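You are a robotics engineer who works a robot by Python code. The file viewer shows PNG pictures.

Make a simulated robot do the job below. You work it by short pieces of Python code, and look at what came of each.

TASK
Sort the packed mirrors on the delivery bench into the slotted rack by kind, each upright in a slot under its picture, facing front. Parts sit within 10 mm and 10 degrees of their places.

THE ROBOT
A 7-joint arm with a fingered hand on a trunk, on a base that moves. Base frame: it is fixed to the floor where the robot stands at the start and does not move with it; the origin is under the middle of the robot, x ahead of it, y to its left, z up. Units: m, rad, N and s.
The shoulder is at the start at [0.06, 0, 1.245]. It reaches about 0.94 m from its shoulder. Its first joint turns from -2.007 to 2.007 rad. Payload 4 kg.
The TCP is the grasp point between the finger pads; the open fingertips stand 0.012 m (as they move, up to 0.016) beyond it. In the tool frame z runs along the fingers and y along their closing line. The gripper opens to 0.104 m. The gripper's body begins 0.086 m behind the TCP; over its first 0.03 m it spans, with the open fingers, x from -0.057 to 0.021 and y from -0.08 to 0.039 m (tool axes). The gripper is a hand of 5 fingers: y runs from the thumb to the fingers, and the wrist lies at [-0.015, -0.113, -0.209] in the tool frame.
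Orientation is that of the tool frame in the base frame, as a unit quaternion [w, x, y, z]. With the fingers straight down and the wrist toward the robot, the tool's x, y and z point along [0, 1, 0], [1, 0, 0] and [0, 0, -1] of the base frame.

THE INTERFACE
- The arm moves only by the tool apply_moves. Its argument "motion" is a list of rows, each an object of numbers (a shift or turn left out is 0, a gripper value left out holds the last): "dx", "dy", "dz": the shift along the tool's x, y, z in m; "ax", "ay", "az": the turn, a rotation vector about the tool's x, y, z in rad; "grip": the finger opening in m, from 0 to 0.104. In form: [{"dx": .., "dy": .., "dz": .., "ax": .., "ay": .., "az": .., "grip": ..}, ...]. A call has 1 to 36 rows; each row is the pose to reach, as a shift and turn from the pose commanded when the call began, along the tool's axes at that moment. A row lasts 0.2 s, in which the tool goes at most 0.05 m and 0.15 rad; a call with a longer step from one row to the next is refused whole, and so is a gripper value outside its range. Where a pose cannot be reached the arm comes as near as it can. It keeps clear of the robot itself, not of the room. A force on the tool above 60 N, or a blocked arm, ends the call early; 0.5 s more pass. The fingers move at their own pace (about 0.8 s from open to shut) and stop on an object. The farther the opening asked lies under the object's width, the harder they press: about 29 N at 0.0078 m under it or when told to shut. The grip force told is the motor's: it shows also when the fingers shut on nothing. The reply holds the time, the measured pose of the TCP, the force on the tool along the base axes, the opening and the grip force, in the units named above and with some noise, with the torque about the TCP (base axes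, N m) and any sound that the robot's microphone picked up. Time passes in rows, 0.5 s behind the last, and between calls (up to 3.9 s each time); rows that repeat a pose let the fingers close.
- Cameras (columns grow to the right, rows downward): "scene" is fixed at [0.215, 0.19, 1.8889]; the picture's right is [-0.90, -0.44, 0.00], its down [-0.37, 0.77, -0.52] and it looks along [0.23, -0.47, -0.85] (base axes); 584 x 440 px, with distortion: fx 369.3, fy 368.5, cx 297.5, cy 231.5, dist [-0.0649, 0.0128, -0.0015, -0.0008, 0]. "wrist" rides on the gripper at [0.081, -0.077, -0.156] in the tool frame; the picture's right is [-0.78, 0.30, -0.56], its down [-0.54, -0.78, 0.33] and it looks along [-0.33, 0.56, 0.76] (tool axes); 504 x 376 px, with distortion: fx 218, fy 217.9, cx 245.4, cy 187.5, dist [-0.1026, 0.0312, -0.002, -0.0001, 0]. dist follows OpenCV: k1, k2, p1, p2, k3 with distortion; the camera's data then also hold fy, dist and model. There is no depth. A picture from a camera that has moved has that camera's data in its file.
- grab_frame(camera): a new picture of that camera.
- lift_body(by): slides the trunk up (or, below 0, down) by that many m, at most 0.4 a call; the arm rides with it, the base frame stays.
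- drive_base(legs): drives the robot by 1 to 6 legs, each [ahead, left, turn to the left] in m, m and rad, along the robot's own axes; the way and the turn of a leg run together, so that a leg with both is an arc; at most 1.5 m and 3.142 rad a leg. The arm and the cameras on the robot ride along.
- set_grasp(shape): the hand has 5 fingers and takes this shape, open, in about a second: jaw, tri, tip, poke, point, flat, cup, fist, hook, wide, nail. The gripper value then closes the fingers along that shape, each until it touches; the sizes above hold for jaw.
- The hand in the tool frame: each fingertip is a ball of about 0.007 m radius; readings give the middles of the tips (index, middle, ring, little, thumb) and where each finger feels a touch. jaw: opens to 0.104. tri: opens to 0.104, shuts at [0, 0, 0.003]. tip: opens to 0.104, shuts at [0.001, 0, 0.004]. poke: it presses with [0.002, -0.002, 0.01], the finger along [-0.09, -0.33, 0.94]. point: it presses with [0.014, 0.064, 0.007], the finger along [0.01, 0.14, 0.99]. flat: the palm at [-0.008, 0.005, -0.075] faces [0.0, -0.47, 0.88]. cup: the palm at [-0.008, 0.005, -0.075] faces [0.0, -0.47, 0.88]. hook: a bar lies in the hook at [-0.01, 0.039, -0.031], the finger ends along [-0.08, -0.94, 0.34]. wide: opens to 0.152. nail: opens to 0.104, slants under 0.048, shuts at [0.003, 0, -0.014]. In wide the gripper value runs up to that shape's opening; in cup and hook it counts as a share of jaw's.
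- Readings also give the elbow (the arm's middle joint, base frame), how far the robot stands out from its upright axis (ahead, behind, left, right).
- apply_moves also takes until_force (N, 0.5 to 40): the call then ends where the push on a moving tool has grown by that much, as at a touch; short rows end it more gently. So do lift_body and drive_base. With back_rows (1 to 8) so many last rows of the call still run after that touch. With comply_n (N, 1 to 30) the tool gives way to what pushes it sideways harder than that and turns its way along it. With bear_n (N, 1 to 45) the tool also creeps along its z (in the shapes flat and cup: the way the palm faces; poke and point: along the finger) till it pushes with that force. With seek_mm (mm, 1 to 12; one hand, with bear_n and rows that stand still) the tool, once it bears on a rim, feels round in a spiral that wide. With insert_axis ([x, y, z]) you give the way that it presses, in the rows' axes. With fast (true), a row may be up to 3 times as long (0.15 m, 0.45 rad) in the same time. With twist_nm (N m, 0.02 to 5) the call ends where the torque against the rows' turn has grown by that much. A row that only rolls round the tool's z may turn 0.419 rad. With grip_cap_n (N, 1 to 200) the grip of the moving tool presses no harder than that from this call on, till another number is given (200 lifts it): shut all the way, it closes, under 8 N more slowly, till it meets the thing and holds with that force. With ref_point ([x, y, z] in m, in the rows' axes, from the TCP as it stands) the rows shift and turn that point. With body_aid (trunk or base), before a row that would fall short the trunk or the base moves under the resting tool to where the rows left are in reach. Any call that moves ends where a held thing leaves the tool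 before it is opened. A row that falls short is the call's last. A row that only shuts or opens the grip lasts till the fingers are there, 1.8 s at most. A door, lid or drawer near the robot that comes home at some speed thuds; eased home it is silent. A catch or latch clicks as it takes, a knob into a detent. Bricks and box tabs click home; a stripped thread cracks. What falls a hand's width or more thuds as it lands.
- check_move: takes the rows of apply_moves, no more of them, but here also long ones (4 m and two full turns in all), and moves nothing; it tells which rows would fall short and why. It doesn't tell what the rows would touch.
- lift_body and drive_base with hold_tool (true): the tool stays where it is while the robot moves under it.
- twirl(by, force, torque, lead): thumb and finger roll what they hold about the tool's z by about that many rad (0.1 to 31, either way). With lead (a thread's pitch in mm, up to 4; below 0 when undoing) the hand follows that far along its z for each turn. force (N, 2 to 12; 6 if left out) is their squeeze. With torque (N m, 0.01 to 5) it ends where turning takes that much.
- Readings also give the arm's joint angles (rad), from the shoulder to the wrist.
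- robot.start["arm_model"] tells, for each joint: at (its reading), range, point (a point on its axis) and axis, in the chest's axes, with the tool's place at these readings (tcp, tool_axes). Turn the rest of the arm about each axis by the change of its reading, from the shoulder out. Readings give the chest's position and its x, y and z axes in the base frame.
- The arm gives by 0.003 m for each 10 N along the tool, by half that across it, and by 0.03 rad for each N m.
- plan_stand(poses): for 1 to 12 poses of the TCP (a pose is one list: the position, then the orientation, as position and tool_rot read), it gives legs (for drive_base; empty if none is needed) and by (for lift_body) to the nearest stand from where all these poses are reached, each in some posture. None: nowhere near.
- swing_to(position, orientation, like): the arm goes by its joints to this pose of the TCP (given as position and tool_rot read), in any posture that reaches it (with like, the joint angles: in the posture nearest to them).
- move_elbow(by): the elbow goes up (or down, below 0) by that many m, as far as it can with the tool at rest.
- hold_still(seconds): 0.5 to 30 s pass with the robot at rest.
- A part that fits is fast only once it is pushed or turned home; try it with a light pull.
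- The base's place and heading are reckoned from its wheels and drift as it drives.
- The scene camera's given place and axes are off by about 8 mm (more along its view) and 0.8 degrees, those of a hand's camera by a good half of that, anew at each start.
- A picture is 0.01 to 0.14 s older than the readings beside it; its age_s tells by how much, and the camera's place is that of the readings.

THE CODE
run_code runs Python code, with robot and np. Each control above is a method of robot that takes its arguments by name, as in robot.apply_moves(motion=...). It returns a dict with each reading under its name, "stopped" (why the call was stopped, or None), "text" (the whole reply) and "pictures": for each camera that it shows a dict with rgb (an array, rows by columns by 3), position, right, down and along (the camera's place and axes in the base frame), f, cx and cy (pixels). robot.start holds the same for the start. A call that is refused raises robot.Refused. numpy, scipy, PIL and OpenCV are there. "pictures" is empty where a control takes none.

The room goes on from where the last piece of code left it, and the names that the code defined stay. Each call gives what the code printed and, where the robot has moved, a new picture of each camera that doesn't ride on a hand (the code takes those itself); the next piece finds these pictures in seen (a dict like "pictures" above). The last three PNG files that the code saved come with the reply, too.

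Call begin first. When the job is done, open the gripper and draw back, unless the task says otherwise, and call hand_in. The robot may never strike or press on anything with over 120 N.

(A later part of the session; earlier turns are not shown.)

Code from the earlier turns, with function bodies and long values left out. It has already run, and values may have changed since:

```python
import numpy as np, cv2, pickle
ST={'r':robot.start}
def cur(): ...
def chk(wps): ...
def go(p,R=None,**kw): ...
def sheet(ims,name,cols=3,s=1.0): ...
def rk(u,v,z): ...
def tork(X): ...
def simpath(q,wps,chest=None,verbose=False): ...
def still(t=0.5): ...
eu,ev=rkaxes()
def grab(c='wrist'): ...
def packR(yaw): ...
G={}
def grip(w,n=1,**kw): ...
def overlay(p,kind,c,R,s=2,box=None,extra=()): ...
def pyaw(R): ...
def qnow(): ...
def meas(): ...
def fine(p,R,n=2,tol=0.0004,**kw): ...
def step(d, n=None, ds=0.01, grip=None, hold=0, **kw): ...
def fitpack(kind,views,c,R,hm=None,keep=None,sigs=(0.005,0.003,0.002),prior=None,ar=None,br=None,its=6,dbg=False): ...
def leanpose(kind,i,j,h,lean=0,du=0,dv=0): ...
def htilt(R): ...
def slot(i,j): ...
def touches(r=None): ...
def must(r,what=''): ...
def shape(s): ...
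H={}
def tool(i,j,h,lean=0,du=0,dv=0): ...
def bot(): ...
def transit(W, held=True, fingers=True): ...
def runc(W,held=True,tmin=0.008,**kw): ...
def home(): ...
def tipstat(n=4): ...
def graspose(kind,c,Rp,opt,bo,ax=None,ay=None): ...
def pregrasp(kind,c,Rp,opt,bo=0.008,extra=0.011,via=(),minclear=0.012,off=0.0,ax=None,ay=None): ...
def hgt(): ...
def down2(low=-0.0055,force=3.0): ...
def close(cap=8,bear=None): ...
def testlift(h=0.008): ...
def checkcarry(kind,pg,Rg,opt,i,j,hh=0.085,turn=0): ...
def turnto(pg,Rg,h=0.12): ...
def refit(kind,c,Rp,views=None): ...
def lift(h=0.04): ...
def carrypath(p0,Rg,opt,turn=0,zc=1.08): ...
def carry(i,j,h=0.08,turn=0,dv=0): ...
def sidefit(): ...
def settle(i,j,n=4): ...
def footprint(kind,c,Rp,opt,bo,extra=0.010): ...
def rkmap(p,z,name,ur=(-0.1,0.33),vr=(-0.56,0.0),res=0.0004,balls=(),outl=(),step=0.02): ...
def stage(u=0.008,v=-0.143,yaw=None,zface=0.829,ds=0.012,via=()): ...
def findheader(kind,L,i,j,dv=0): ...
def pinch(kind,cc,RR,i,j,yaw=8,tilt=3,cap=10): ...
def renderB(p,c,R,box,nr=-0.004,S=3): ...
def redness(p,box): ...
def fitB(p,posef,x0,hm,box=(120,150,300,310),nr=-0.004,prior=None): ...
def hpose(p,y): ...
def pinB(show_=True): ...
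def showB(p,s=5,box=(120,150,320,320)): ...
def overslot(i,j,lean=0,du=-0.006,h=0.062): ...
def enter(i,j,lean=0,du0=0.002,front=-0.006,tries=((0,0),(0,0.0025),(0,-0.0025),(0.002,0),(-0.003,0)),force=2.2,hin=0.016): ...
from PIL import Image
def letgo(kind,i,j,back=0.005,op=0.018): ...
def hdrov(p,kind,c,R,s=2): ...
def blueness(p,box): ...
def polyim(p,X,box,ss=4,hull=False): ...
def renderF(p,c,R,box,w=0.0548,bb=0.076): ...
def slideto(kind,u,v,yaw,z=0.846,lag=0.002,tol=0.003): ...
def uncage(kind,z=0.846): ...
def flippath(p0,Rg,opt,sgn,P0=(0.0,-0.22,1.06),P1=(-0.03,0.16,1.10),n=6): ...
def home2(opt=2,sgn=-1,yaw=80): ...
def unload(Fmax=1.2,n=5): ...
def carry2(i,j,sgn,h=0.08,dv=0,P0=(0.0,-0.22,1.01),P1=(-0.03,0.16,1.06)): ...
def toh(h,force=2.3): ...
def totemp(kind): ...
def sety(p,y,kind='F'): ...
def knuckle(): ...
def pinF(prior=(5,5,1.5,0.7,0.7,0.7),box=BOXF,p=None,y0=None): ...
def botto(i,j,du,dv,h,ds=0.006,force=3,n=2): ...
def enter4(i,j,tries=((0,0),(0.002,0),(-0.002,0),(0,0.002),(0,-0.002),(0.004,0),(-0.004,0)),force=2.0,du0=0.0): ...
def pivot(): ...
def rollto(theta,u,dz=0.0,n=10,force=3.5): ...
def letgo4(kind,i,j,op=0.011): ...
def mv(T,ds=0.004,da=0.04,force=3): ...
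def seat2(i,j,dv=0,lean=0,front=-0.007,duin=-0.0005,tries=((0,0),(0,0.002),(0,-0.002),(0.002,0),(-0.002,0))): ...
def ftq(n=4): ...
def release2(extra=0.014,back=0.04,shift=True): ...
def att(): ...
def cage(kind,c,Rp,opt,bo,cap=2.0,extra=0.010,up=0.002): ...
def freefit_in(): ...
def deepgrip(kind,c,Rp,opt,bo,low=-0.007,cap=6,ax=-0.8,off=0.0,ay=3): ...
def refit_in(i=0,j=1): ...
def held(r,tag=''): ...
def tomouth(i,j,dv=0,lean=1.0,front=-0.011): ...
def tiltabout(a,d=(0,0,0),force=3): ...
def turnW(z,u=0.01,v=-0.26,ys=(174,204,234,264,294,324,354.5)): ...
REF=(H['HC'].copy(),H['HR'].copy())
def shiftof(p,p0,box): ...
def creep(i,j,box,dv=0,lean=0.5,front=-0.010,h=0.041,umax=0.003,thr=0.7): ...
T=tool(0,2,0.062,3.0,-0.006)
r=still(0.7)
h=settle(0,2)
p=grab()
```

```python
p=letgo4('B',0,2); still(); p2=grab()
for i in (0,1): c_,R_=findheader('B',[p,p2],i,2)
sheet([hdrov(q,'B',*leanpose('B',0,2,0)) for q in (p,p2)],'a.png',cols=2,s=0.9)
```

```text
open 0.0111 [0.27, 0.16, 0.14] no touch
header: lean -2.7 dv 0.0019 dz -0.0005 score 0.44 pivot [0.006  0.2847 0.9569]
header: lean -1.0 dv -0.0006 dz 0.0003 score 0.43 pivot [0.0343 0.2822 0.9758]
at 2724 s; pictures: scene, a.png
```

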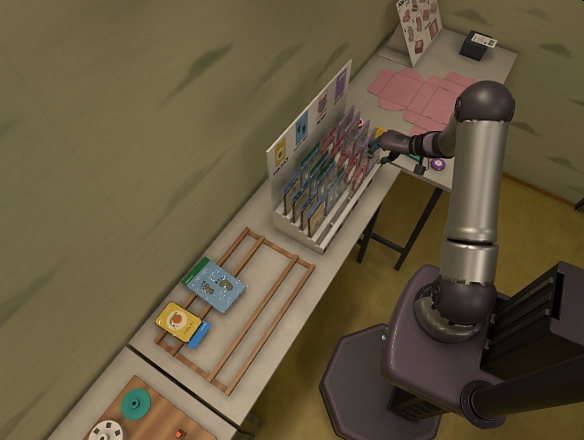

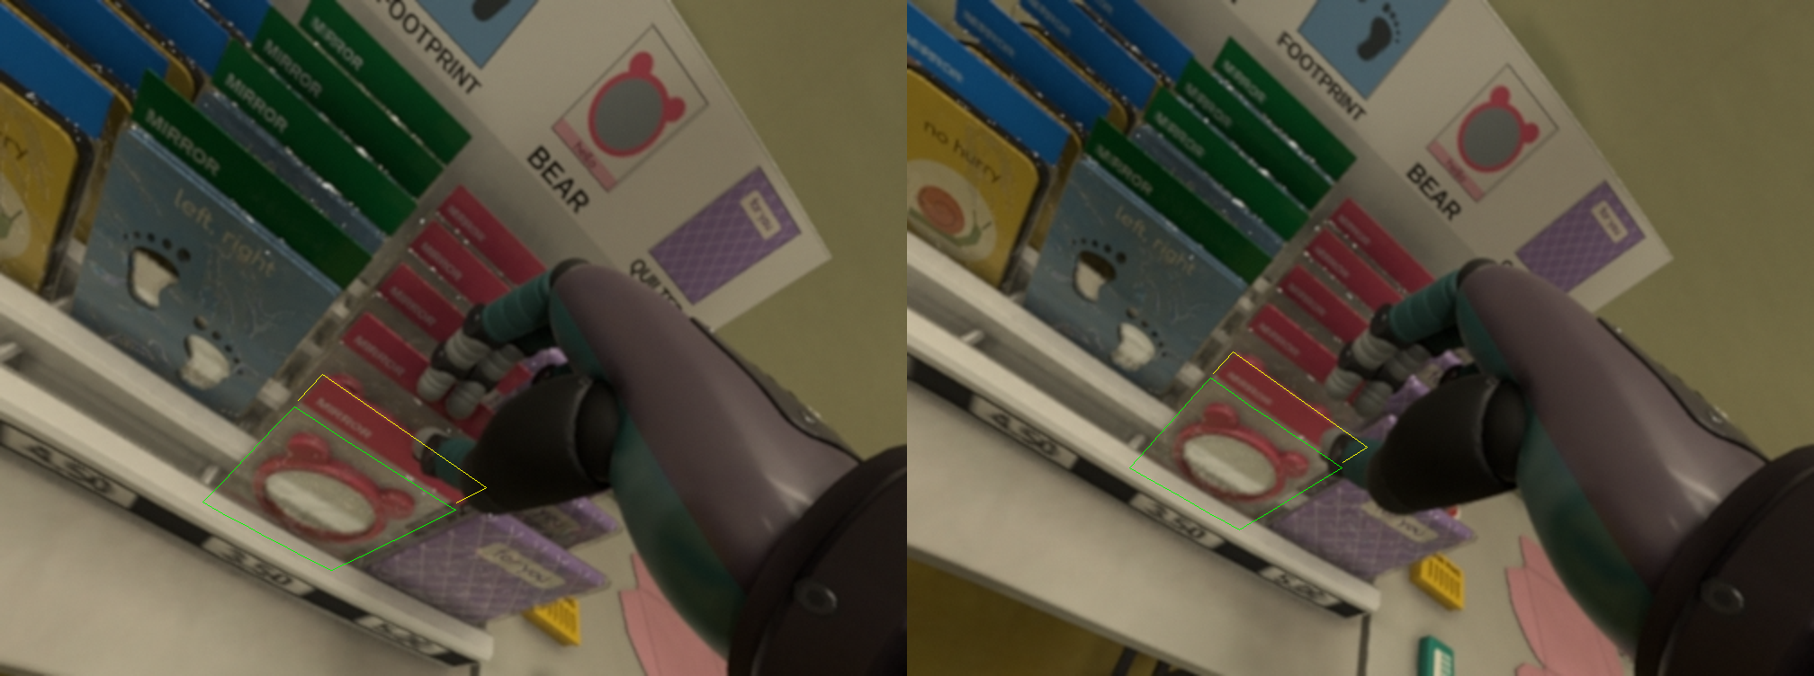

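```python
home(); shape('wide'); c=rk(0.198,-0.283,0.829); Rp=packR(-10); pg,Rg=graspose('F',c,Rp,1,-0.003); turnto(pg,Rg); still(); p=grab(); c,Rp=refit('F',c,Rp,[p]); G['F3b']=(c,Rp); print(tork(c),pyaw(Rp))
rkmap(p,0.829,'a.png',ur=(0.08,0.34),vr=(-0.46,-0.14),res=0.0003,outl=[('F',c,Rp)],balls=footprint('F',c,Rp,1,0.0)); overlay(p,'F',c,Rp).save('b.png')
```

```text
home q [ 0.176  0.393  0.054  2.053 -2.211 -0.778  1.091]
q [ 0.086  1.176  0.042  1.049 -2.384 -1.033  1.255]
refit [-0.0006 -0.0006 -0.0001] -10.2 [0.81]
[ 0.1974 -0.2823  0.829 ] -10.206501261427187
at 2732 s; pictures: scene, a.png, b.png
```

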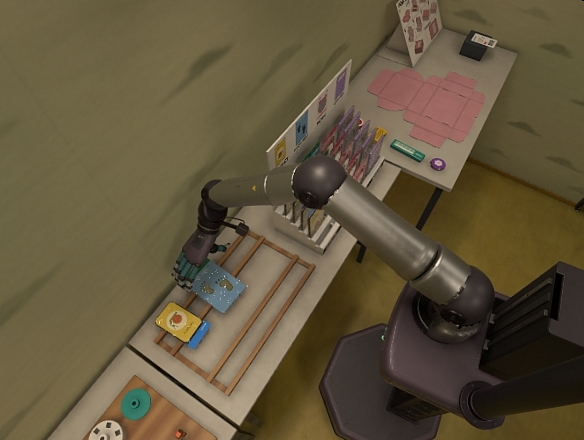

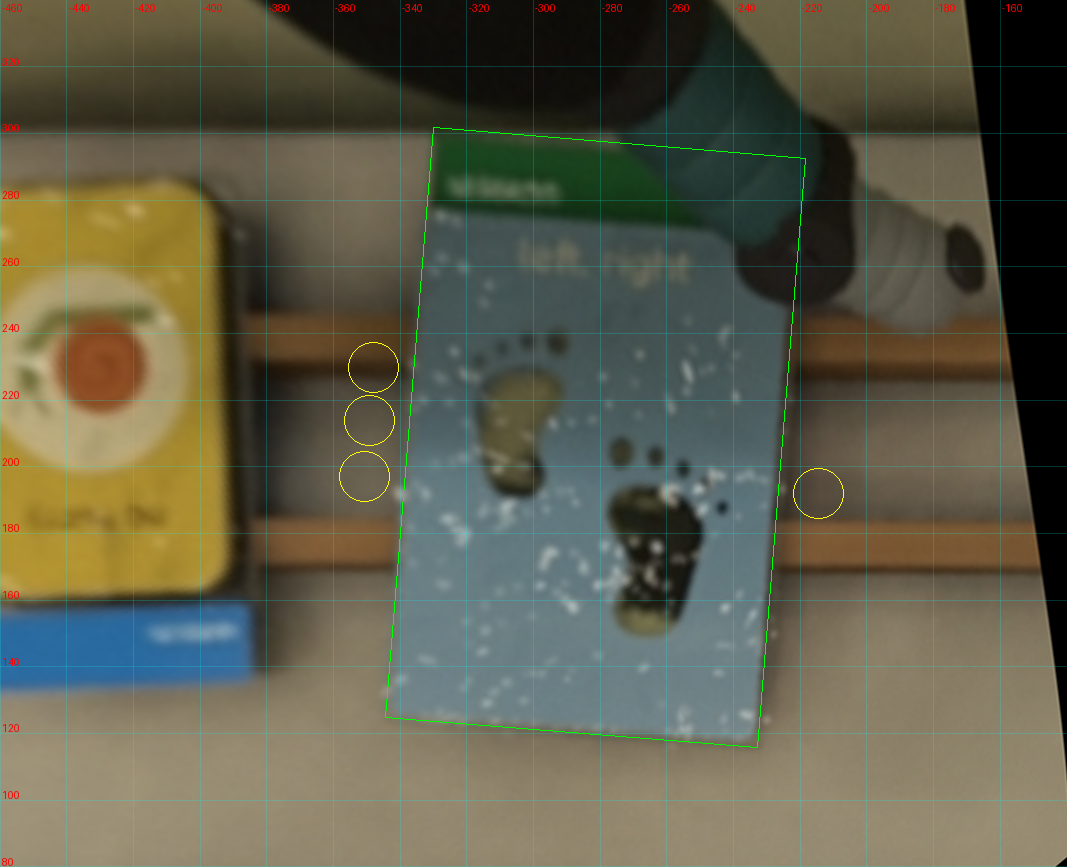

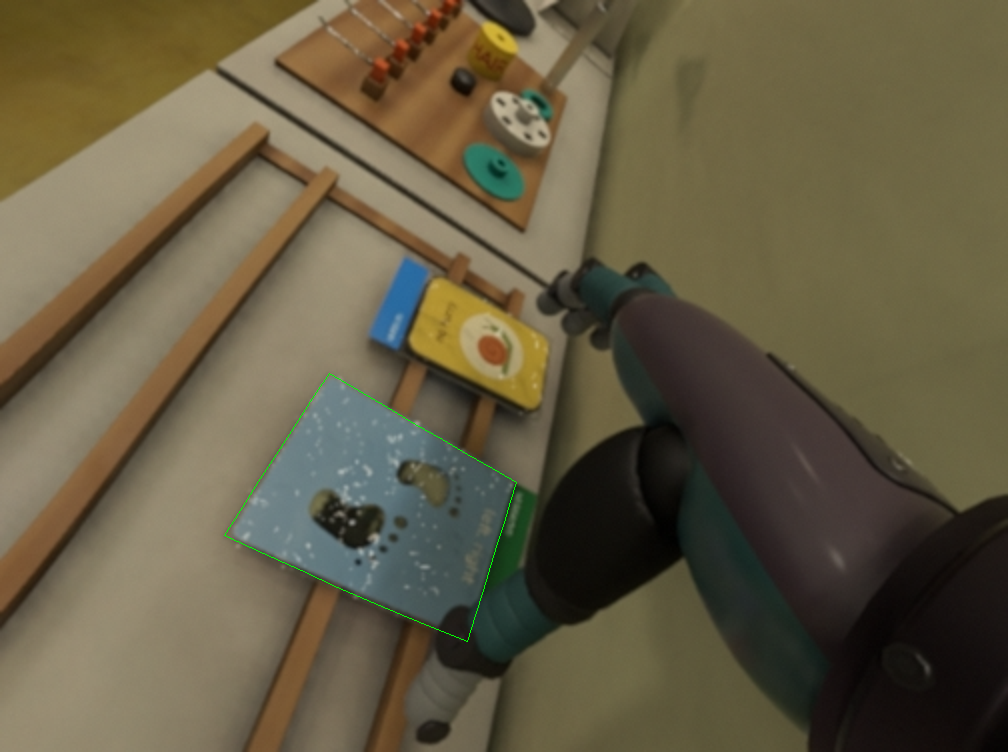

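```python
c,Rp=G['F3b']; pg,Rg=graspose('F',c,Rp,1,0.0); checkcarry('F',pg,Rg,1,0,1); deepgrip('F',c,Rp,1,0.0,low=-0.007,cap=6,ax=-0.8,ay=3)
```

```text
carry: every row is in reach margin 0.24 clear []
  q [ 0.08  1.22  0.04  1.02 -2.38 -1.02  1.25] m 0.48 e 0.000 jump 0.05 (0.065, 'wall', 18) elb [-0.06 -0.15  1.35]
  q [ 0.09  1.46  0.05  0.87 -2.37 -0.96  1.18] m 0.49 e 0.000 jump 0.06 (0.065, 'wall', 18) elb [-0.04 -0.15  1.27]
gap 0.1222
down: h -0.0054 free no touch [0.8, 0.4, -0.2]
h -0.0068
closed h -0.0046 6.2 [1.22, -0.12, 2.76] None
  tips: i ctr -0.1 touch -1.7 (dy -5.9); m ctr 1.7 touch 1.7 (dy -5.0); r ctr -0.8 touch -2.1 (dy -6.6); t ctr -0.1 touch -2.9 (dy 5.7) F [0.2 0.4 3.2] gap 0.1114
  tips: i ctr 0.6 touch -1.1 (dy -6.7); m ctr 3.2 touch 3.4 (dy -4.5); r ctr -1.0 touch -2.0 (dy -5.7); t ctr -0.5 touch -1.2 (dy 5.8) F [ 0.  -0.  -1.1] gap 0.1106
  tips: i ctr -0.1 touch -2.1 (dy -5.9); m ctr 3.2 touch 3.2 (dy -4.9); r ctr -1.0 touch -2.1 (dy -5.6); t ctr 0.2 touch -1.0 (dy 6.1) F [ 0.2  0.3 -0.6] gap 0.1105
inhand [ 0.0001  0.     -0.0055] -> [ 0.0004 -0.0018 -0.0047] rot [-1.2  0.5 -0.4] [0.77]
at 2755 s; pictures: scene, a.png
```

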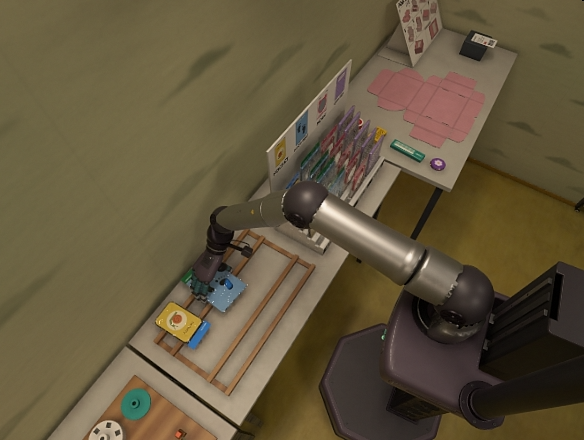

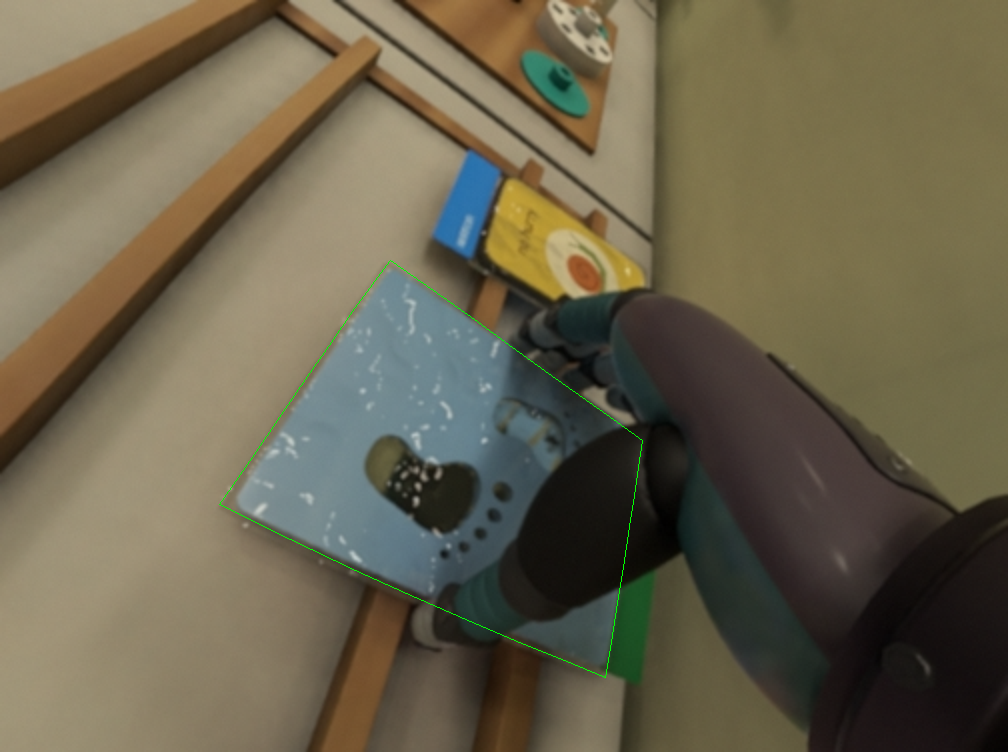

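```python
must(step([0,0,0.006],ds=0.003)); c,Rp=stage(u=0.0075,v=-0.27); G['S']=(c,Rp); print(tork(c),pyaw(Rp))
pg,Rg=graspose('F',c,Rp,1,-0.006); checkcarry('F',pg,Rg,1,0,1); deepgrip('F',c,Rp,1,-0.006,low=-0.007,cap=6,ax=-0.8,ay=3)
```

```text
t 2764.4 pos [0.454, -0.0836, 0.8409] F [0.8, 0.1, -0.3] w 0.0912 gf 0.1 q [0.267, 1.15, 0.248, 1.717, -2.236, -0.552, 0.67] stop stopped in row 16: the held thing left the tool; the commanded pose is now the measured one
    joints allow a turn about the tool's z of: [0.349, -4.538]
    stopped in row 16: the held thing left the tool; the commanded pose is now the measured one
Traceback (most recent call last):
  File "code300", line 1, in <module>
    must(step([0,0,0.006],ds=0.003)); c,Rp=stage(u=0.0075,v=-0.27); G['S']=(c,Rp); print(tork(c),pyaw(Rp))
                                           ~~~~~^^^^^^^^^^^^^^^^^^
  File "code103", line 6, in stage
    run(W,0.004,ds=ds,da=0.06,until_force=4); fine(*W[-1],n=1,until_force=4)
    ~~~^^^^^^^^^^^^^^^^^^^^^^^^^^^^^^^^^^^^^
RuntimeError: stopped: path
at 2764 s; pictures: scene
```

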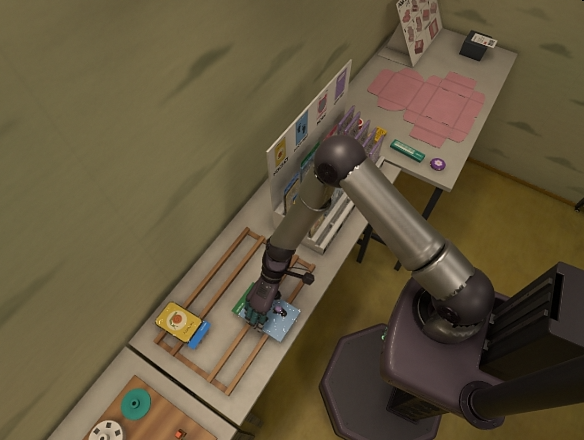

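```python
r=still(0.5); print(tork(meas()[0]),r['width'],r['mean force'],touches(r))
must(step([0,0,0.03],ds=0.008,until_force=3)); grip(0.126); must(step([0,0,0.04],ds=0.012)); still(); p=grab()
c,Rp=rk(0.012,-0.27,0.829),packR(-6); cc,RR,q=fitpack('F',[p],c,Rp,prior=[.01,.01,.004,.05,.05,.1]); print(tork(cc),pyaw(RR),RR[:,2],q); c,Rp=refit('F',c,Rp,[p]); G['S']=(c,Rp); print(tork(c))
rkmap(p,0.829,'a.png',ur=(-0.1,0.14),vr=(-0.42,-0.14),res=0.0003,outl=[('F',c,Rp)],balls=footprint('F',c,Rp,1,-0.006)); overlay(p,'F',c,Rp).save('b.png')
```

```text
[ 0.0069 -0.2714  0.841 ] 0.016 [0.05, -0.25, 0.04] no touch
[ 0.0075 -0.267   0.827 ] -6.596517116522154 [ 0.0188 -0.0312  0.9993] [0.79]
refit [-0.0054 -0.003  -0.0001] -6.8 [0.78]
[ 0.0069 -0.2665  0.829 ]
at 2772 s; pictures: scene, a.png, b.png
```

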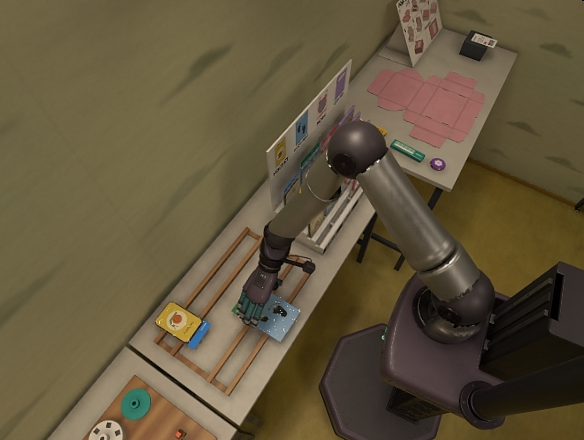

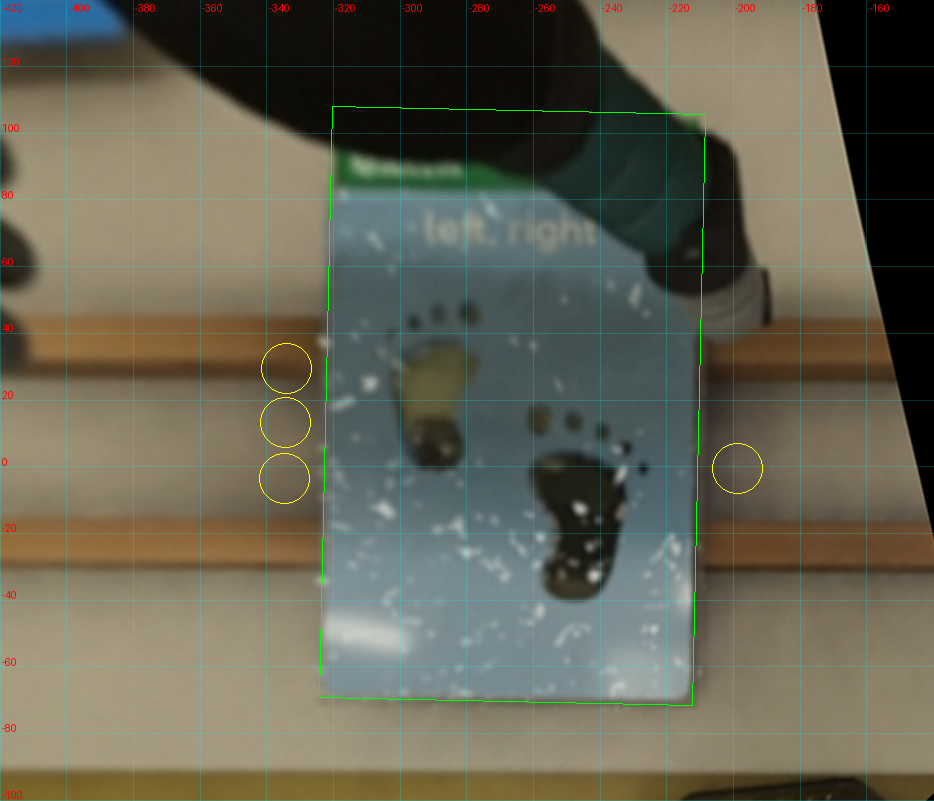

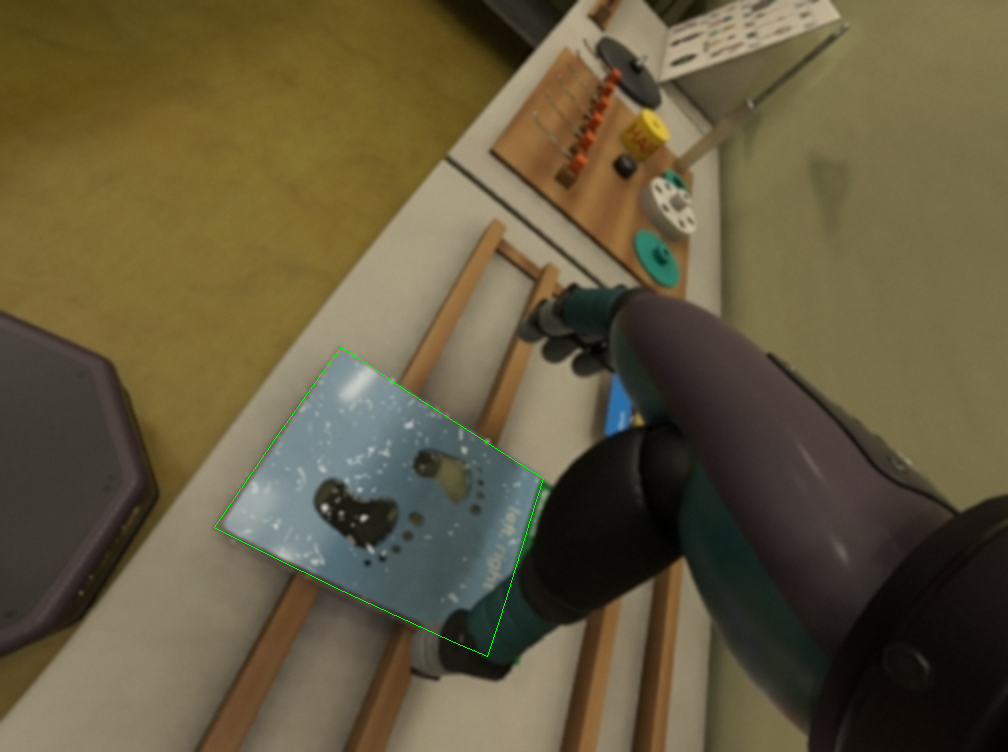

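```python
c,Rp=G['S']; pg,Rg=graspose('F',c,Rp,1,-0.0055); checkcarry('F',pg,Rg,1,0,1); deepgrip('F',c,Rp,1,-0.0055,low=-0.0075,cap=6,ax=-0.8,ay=3)
```

```text
carry: every row is in reach margin 0.21 clear []
  q [ 0.25  0.9   0.21  1.84 -2.26 -0.66  0.82] m 0.60 e 0.000 jump 0.05 (0.151, 'board', 18) elb [-0.12 -0.1   1.45]
  q [ 0.29  1.19  0.25  1.71 -2.21 -0.54  0.65] m 0.62 e 0.000 jump 0.07 (0.086, 'table', 2) elb [-0.07 -0.08  1.37]
gap 0.1219
down: h -0.0054 free no touch [1.0, 0.0, 0.2]
h -0.0079
closed h -0.0047 5.9 [-0.32, -0.35, 5.37] None
  tips: i ctr 2.6 touch -3.2 (dy -7.2); m ctr 3.0 touch 2.7 (dy -6.1); r ctr 0.1 touch -1.0 (dy -6.6); t ctr -0.8 touch -4.0 (dy 5.8) F [-0.2 -0.2  5.1] gap 0.1113
  tips: i ctr 2.6 touch -2.1 (dy -6.3); m ctr 3.0 touch 3.0 (dy -4.8); r ctr 0.4 touch -1.0 (dy -6.2); t ctr 0.0 touch -2.6 (dy 6.6) F [-0.   0.3 -1.4] gap 0.1114
  tips: i ctr 4.9 touch 11.1 (dy 1.4); m ctr 3.9 touch 10.0 (dy -0.6); t ctr 4.1 touch 10.0 (dy -2.1) F [-0.4 -1.   7.3] gap 0.0886
inhand [-0.0051  0.     -0.005 ] -> [-0.0057 -0.0042  0.0027] rot [-4.4 -0.5 -0.3] [0.7]
at 2792 s; pictures: scene, a.png
```

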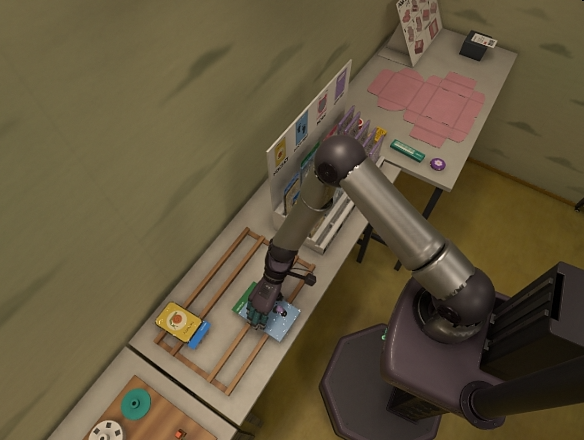

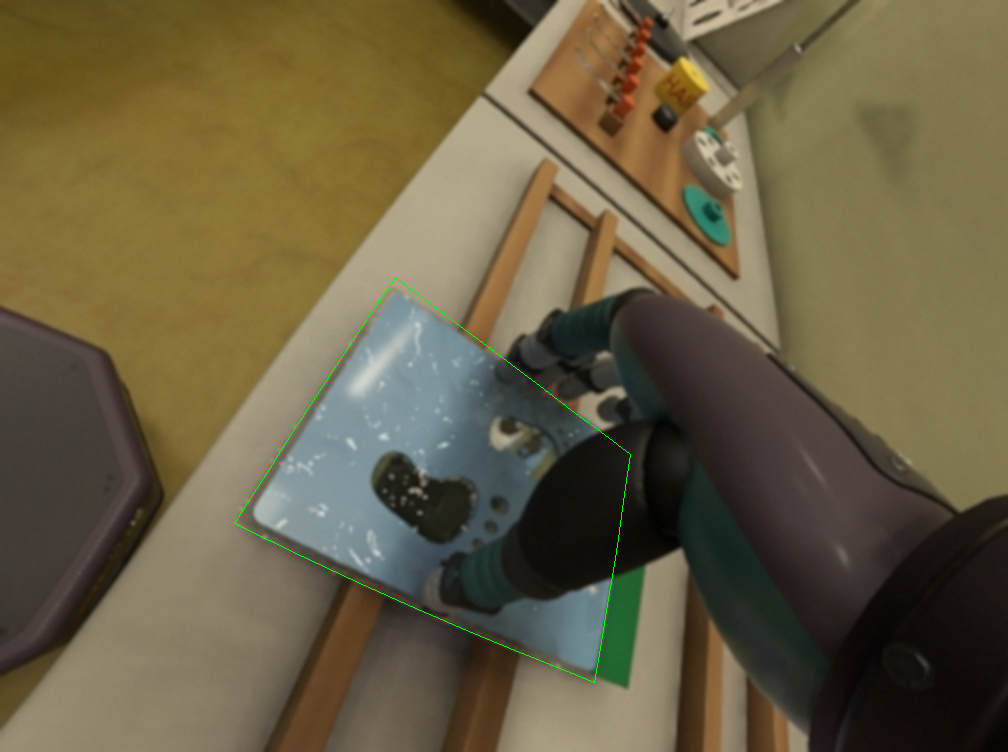

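```python
step([0,0,0.02],ds=0.005); grip(0.124); must(step([0,0,0.03],ds=0.012)); still(); p=grab()
c,Rp=refit('F',*G['S'],[p]); G['S']=(c,Rp); print(tork(c))
rkmap(p,0.8205,'a.png',ur=(-0.1,0.14),vr=(-0.42,-0.14),res=0.0003,outl=[('F',c,Rp)],balls=footprint('F',c,Rp,1,-0.006))
for g in (0.124,0.118,0.112,0.106):
    r=grip(g); r=still(0.5); print(g,np.round(np.array(r['fingertips'])[[0,1,2,4]]*1000,1).tolist())
grip(0.124)
```

```text
refit [ 0.0017 -0.0018 -0.0001] -8.3 [0.73]
[ 0.0088 -0.2649  0.829 ]
0.124 [[5.7, 68.2, -2.9], [-10.9, 68.5, -2.5], [-26.6, 69.7, -6.4], [0.0, -68.7, -4.0]]
0.118 [[6.0, 65.0, -1.7], [-11.4, 66.8, 0.3], [-26.7, 66.4, -4.1], [-0.4, -65.4, -2.0]]
0.112 [[5.4, 63.2, 0.7], [-10.4, 63.0, 2.1], [-26.8, 64.4, -2.0], [0.9, -63.7, 0.2]]
0.106 [[6.9, 60.0, 1.5], [-11.0, 61.3, 4.0], [-26.8, 61.7, 0.2], [-0.4, -60.8, 0.6]]
at 2804 s; pictures: scene, a.png
```

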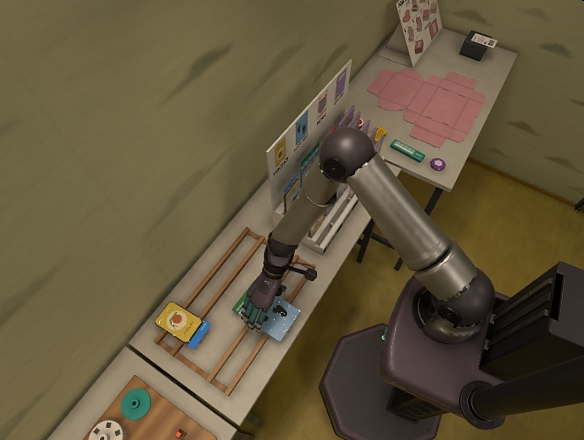

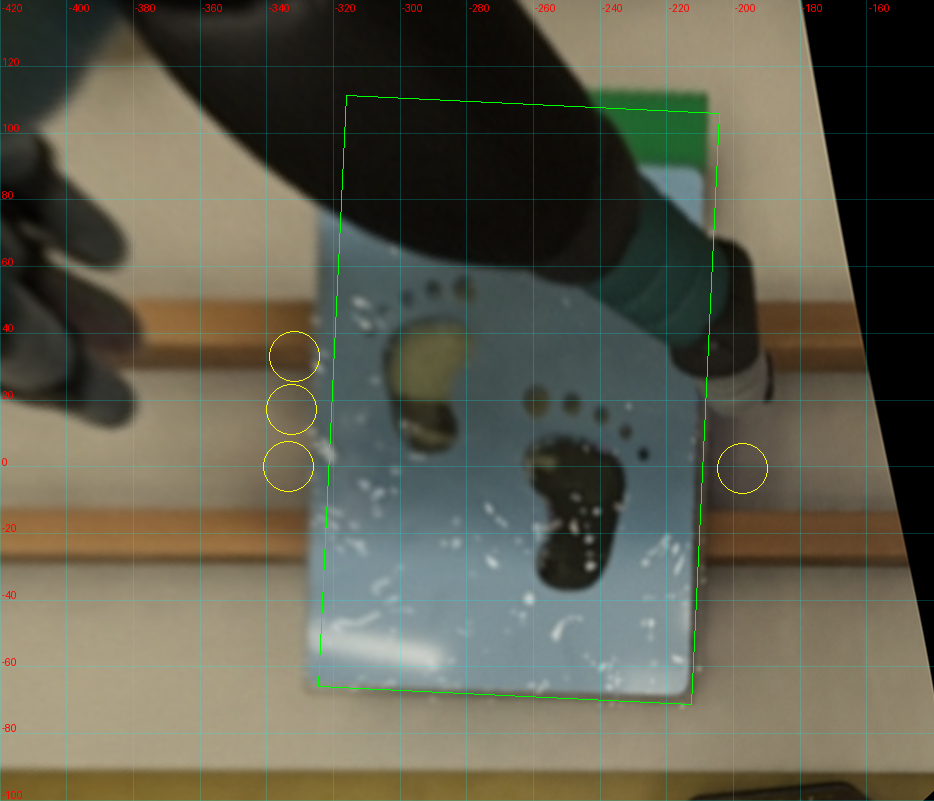

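```python
c,Rp=G['S']; pregrasp('F',c,Rp,1,-0.0095,extra=0.009,ax=-0.8,ay=3); down2(low=-0.0055,force=2.3); toh(-0.0072)
r=grip(0.09,1,grip_cap_n=3); r=still(0.5); print('first',round(hgt(),4),r['mean force']); tipstat(2)
r=grip(0.116); r=still(0.5); print('reopen',round(hgt(),4),r['mean force'],touches(r)); p=grab(); c2,Rp2=refit('F',c,Rp,[p]); tp,tR=meas(); print('in tool',tR.T@(c2-tp), 'tips',[tork(tp+tR@np.array(t)).round(4) for t in np.array(r['fingertips'])[[0,1,2,4]]])
overlay(p,'F',c2,Rp2).save('a.png')
```

```text
q [ 0.24  0.9   0.2   1.85 -2.21 -0.65  0.8 ] m 0.65 e 0.000 jump 0.08 (0.141, 'p30', 18) elb [-0.12 -0.1   1.45]
  q [ 0.28  1.19  0.24  1.72 -2.16 -0.53  0.62] m 0.67 e 0.000 jump 0.07 (0.086, 'table', 2) elb [-0.07 -0.08  1.37]
gap 0.121
down: h -0.0059 free no touch [0.7, -0.9, -0.2]
h -0.008
first -0.0075 [0.09, -0.56, 1.39]
  tips: i ctr 0.4 touch -3.9 (dy -7.3); m ctr 1.5 touch 2.4 (dy -5.7); r ctr -0.3 touch -2.6 (dy -4.9); t ctr -0.1 touch -6.8 (dy 7.2) F [-0.2 -0.2  1.5] gap 0.1126
reopen -0.008 [0.26, -0.19, -0.12] no touch
refit [-0.0008 -0.002  -0.0002] -8.0 [0.74]
in tool [-0.0068 -0.0022 -0.0084] tips [array([-0.0023, -0.3299,  0.8237]), array([ 0.015 , -0.3297,  0.8209]), array([ 0.0308, -0.3296,  0.8237]), array([-0.002 , -0.1993,  0.8222])]
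at 2820 s; pictures: scene, a.png
```

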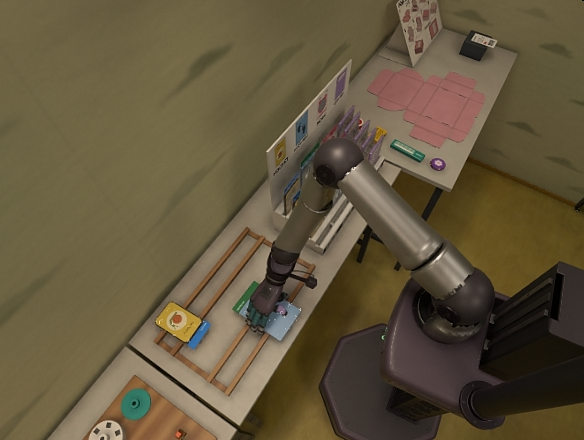

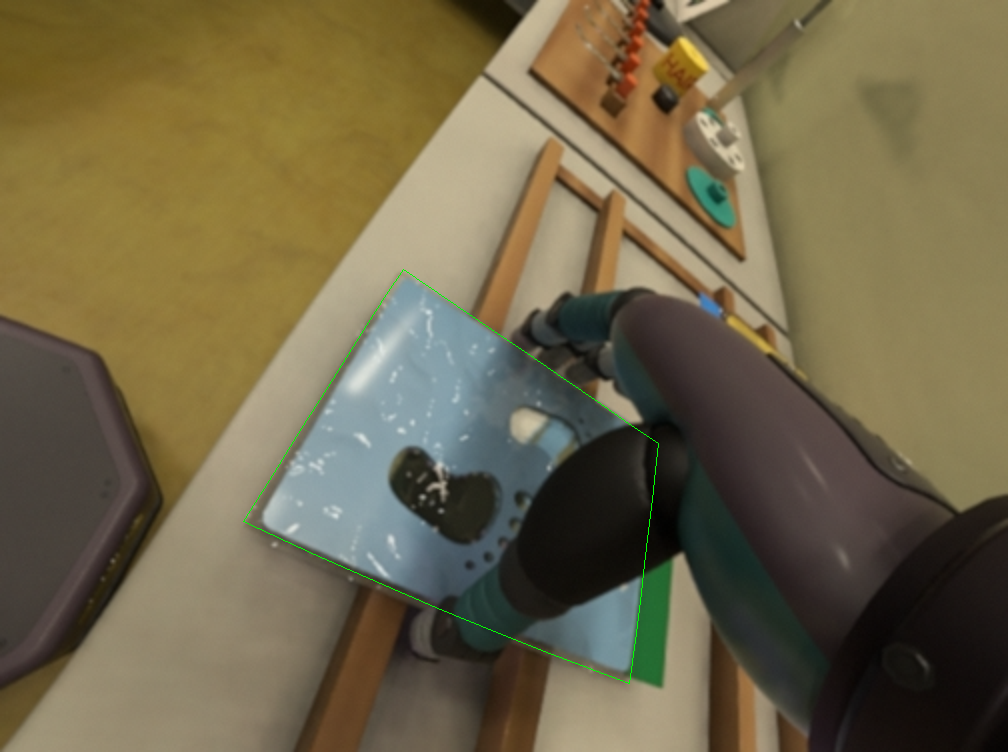

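```python
step(-eu*0.002,n=2); H['c']=c2; H['Rp']=Rp2; toh(-0.0078); close(6); testlift(0.008); still(4.0); tipstat(3)
H['HC0']=H['HC'].copy(); H['HR0']=H['HR'].copy(); p=sidefit(); tp,tR=meas(); overlay(p,'F',tp+tR@H['HC'],tR@H['HR']).save('a.png')
```

```text
h -0.0078
closed h -0.0080 5.6 [0.92, 0.5, 2.34] None
  tips: i ctr 1.5 touch -4.3 (dy -6.4); m ctr 2.3 touch 2.0 (dy -5.8); r ctr -1.2 touch -2.7 (dy -5.5); t ctr 0.4 touch -5.9 (dy 6.9) F [0.8 0.8 2.4] gap 0.1119
  tips: i ctr 1.5 touch -4.0 (dy -6.2); m ctr 2.3 touch 2.3 (dy -5.7); r ctr -1.2 touch -3.3 (dy -5.9); t ctr 0.4 touch -5.1 (dy 7.1) F [ 0.4 -0.4 -1.1] gap 0.1119
  tips: i ctr 1.3 touch -3.4 (dy -6.9); m ctr 3.1 touch 3.0 (dy -5.3); r ctr -0.4 touch -2.3 (dy -5.0); t ctr 0.6 touch -4.8 (dy 6.3) F [ 0.5  0.2 -0.9] gap 0.1117
  tips: i ctr 0.8 touch -2.5 (dy -6.7); m ctr 3.1 touch 2.5 (dy -5.1); r ctr 0.1 touch -2.1 (dy -5.8); t ctr 0.6 touch -4.9 (dy 6.7) F [-0.2 -0.2 -1. ] gap 0.1117
inhand [-0.0093  0.     -0.0085] -> [-0.0089 -0.0028 -0.0075] rot [0.5 0.1 0.4] [0.74]
at 2835 s; pictures: scene, a.png
```

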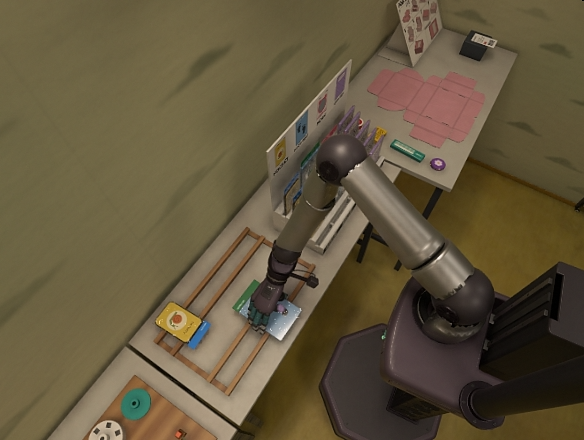

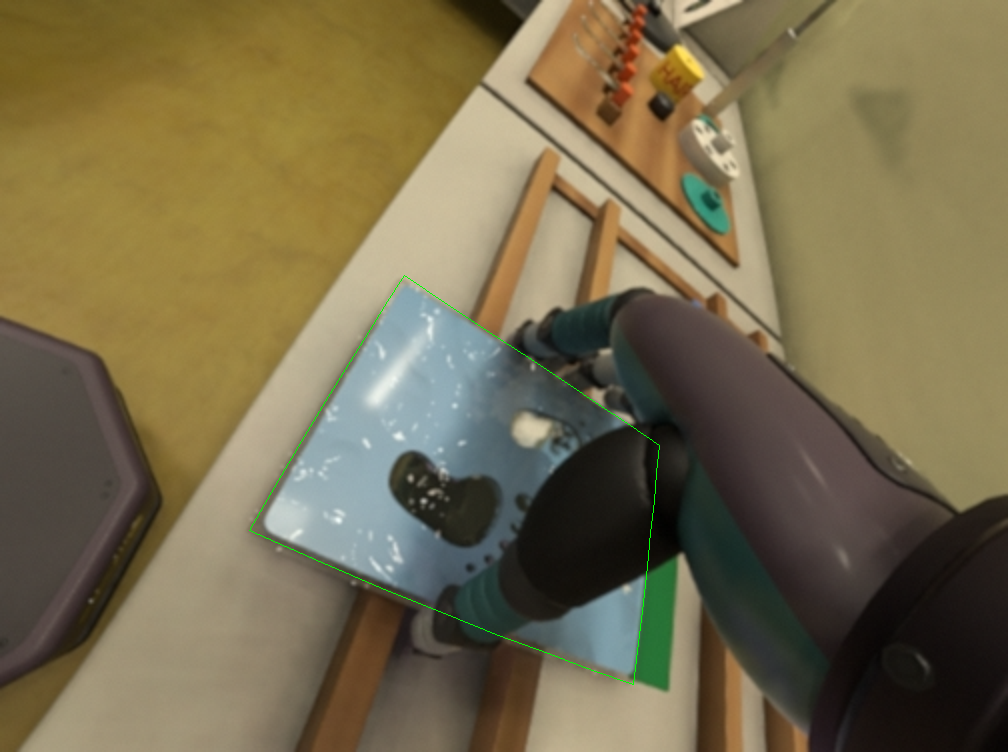

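```python
pl=lift(0.03); tl=np.array([t for t in ST['r']['touch'] if t is not None]) if 'touch' in ST['r'] else None
if H['HC'][2]>-0.0058: raise RuntimeError('crept')
REF=(H['HC'].copy(),H['HR'].copy()); p=carry(0,1,dv=-0.001); tp,tR=meas(); print(bot()-slot(0,1),att())
sheet([overlay(pl,'F',pl['tp']+pl['tR']@REF[0],pl['tR']@REF[1]).crop([200,230,720,750]),overlay(p,'F',tp+tR@REF[0],tR@REF[1]).crop([200,230,720,750])],'a.png',cols=2,s=1.5)
```

```text
inhand [-0.0089 -0.0028 -0.0075] -> [-0.0093 -0.003  -0.0073] rot [ 0.   0.1 -0.1] [0.78]
touch: [[0.0066, 0.055, -0.0036], [-0.0115, 0.0548, 0.0032], [-0.0285, 0.0567, -0.0018], -, [0.0001, -0.0588, -0.0052]] [0.0, -0.1, -1.8]
Traceback (most recent call last):
  File "code306", line 3, in <module>
    REF=(H['HC'].copy(),H['HR'].copy()); p=carry(0,1,dv=-0.001); tp,tR=meas(); print(bot()-slot(0,1),att())
                                           ~~~~~^^^^^^^^^^^^^^^
  File "code94", line 17, in carry
    runc(W,ds=0.036,da=0.11); still(); p=sidefit(); tipstat(2); return p
    ~~~~^^^^^^^^^^^^^^^^^^^^
RuntimeError: transit [(0.057, 'table'), (0.16, 'board'), (0.083, 'p40'), (0.038, 'p41'), (0.022, 'p02'), (-0.003, 'p02')]
at 2836 s; pictures: scene
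```

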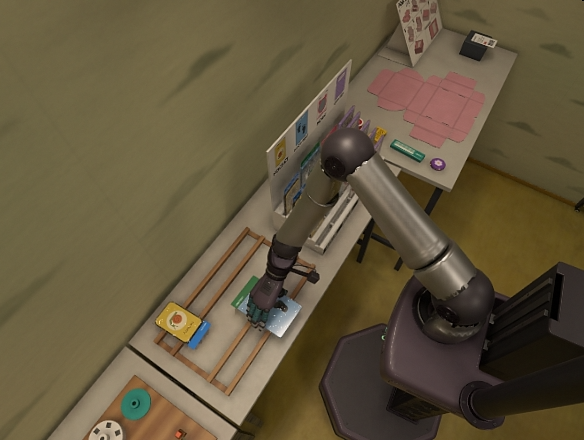

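```python
tipstat(2); p=refit_in()
if H['HC'][2]>-0.0058: raise RuntimeError('crept')
tp,tR=cur(); W=carrypath(tp,tR,1,0)+[tool(0,1,0.08,0,-0.026,-0.001)]; print(transit(W))
runc(W,ds=0.036,da=0.11); still(); p=sidefit(); tipstat(2); tp,tR=meas(); print(bot()-slot(0,1),att())
sheet([overlay(pl,'F',pl['tp']+pl['tR']@REF[0],pl['tR']@REF[1]).crop([200,230,720,750]),overlay(p,'F',tp+tR@REF[0],tR@REF[1]).crop([200,230,720,750])],'a.png',cols=2,s=1.5)
```

```text
tips: i ctr 0.2 touch -3.7 (dy -6.4); m ctr 2.9 touch 2.1 (dy -6.3); r ctr 0.2 touch -2.2 (dy -5.9); t ctr -0.2 touch -4.8 (dy 6.7) F [-0.4 -0.2 -1.2] gap 0.1118
inhand [-0.0093 -0.003  -0.0073] -> [-0.0094 -0.0032 -0.007 ] rot [-0.2  0.3 -0.3] [0.79]
  bottom [-0.0711 -0.4261  0.0486] att [-89.4  -1.4  -2.2]
[(0.056, 'table'), (0.159, 'board'), (0.082, 'p40'), (0.037, 'p41'), (0.022, 'p02'), (0.004, 'p02')]
Traceback (most recent call last):
  File "code307", line 4, in <module>
    runc(W,ds=0.036,da=0.11); still(); p=sidefit(); tipstat(2); tp,tR=meas(); print(bot()-slot(0,1),att())
    ~~~~^^^^^^^^^^^^^^^^^^^^
RuntimeError: transit [(0.056, 'table'), (0.159, 'board'), (0.082, 'p40'), (0.037, 'p41'), (0.022, 'p02'), (0.004, 'p02')]
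at 2837 s; pictures: scene
```

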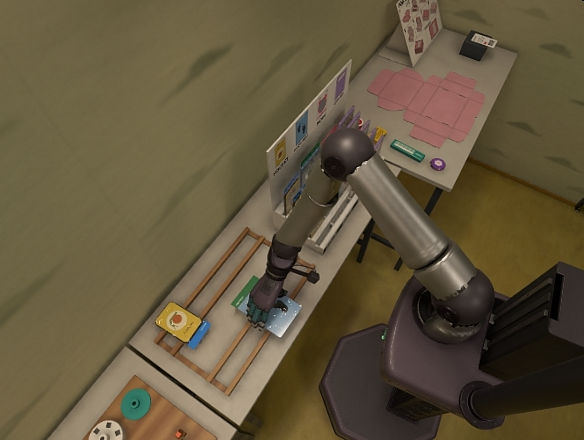

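```python
tp,tR=cur(); W=carrypath(tp,tR,1,0); print([tork(w[0]) for w in W])
W[-1]=(W[-1][0]-eu*0.015,W[-1][1]); W+=[tool(0,1,0.08,0,-0.036,-0.001)]; print(transit(W)); t=chk(W)['text'].split('\n')[0]; print(t); q,o=simpath(qnow(),W); print(min(a[0] for a in o),[a[1] for a in o])
if 'every' not in t: raise RuntimeError('reach')
runc(W,ds=0.036,da=0.11); still(); p=sidefit(); tipstat(2); tp,tR=meas(); print(bot()-slot(0,1),att())
sheet([overlay(pl,'F',pl['tp']+pl['tR']@REF[0],pl['tR']@REF[1]).crop([200,230,720,750]),overlay(p,'F',tp+tR@REF[0],tR@REF[1]).crop([200,230,720,750])],'a.png',cols=2,s=1.5)
```

```text
[array([-0.0033, -0.2652,  0.97  ]), array([ 0.  , -0.22,  1.04]), array([-0.02, -0.12,  1.08]), array([-0.03,  0.16,  1.08]), array([-0.02,  0.16,  1.06])]
[(0.056, 'table'), (0.159, 'board'), (0.082, 'p40'), (0.037, 'p41'), (0.029, 'p02'), (0.014, 'p02')]
every row is in reach
0.2191824302749974 [(0.133, 'p20', 18), (0.14, 'board', 18), (0.133, 'board', 4), (0.124, 'p21', 2), (0.127, 'p11', 2), (0.089, 'p02', 2)]
inhand [-0.0093 -0.003  -0.0073] -> [-0.0096 -0.0029 -0.0067] rot [-2.3 -0.5 -0. ] [0.7]
  tips: i ctr 0.2 touch -3.2 (dy -6.2); m ctr 3.3 touch 2.4 (dy -4.7); r ctr 0.4 touch -2.2 (dy -5.7); t ctr -0.5 touch -4.5 (dy 6.9) F [ 0.   0.  -1.1] gap 0.1111
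[-0.0361 -0.0012  0.0839] [-1.9 -0.9  0.3]
at 2848 s; pictures: scene, a.png
```

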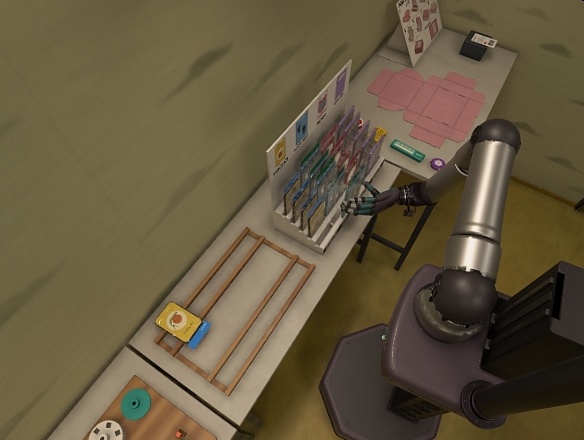

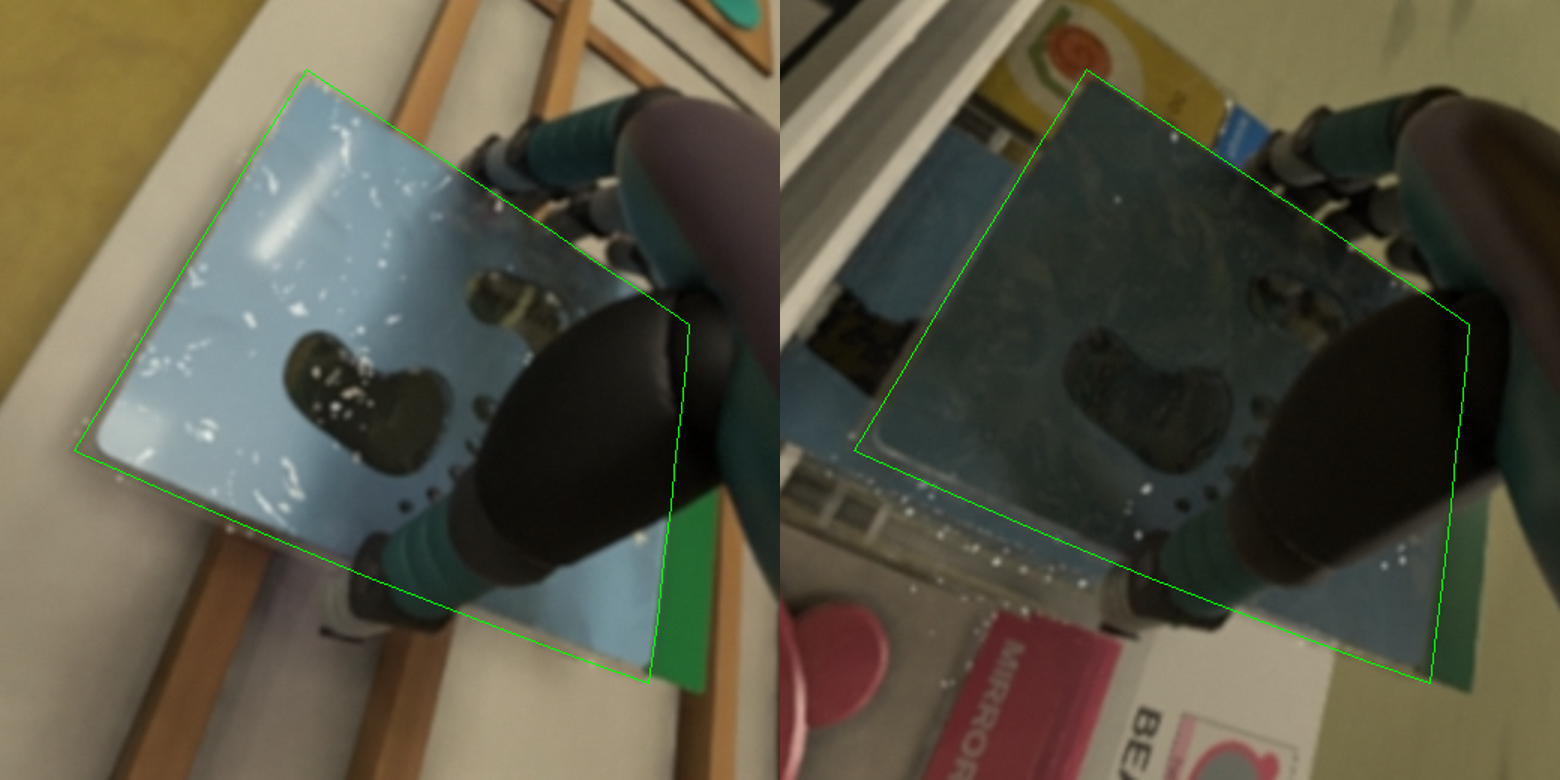

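```python
r=held(go(*tool(0,1,0.066,1.0,-0.020,-0.001),ds=0.006,da=0.03,until_force=3)); fine(*tool(0,1,0.066,1.0,-0.020,-0.001),n=1,until_force=3)
r=held(go(*tool(0,1,0.058,1.0,-0.008,-0.001),ds=0.003,da=0.03,until_force=2)); r2=still(0.5); print(r['stopped'],r2['mean force'],touches(r2)); p=refit_in(); tp,tR=meas(); print('thumb',tork(tp+tR@np.array(r2['fingertips'][4])))
q=dict(p); q['rgb']=np.uint8(np.clip(p['rgb'].astype(float)*1.6,0,255)); overlay(q,'F',tp+tR@H['HC'],tR@H['HR']).save('a.png')
```

```text
None [-0.25, -0.1, -1.23] touch: [[0.0058, 0.0555, -0.0028], [-0.011, 0.0547, 0.0034], [-0.027, 0.0557, -0.0026], -, [-0.0007, -0.0585, -0.0033]]
inhand [-0.0096 -0.0029 -0.0067] -> [-0.009  -0.0031 -0.0067] rot [ 0.7 -0.2 -0. ] [0.72]
  bottom [-0.0033 -0.0015  0.0579] att [ 2.1  0.  -0.1]
thumb [-0.0027  0.221   0.9383]
at 2853 s; pictures: scene, a.png
```

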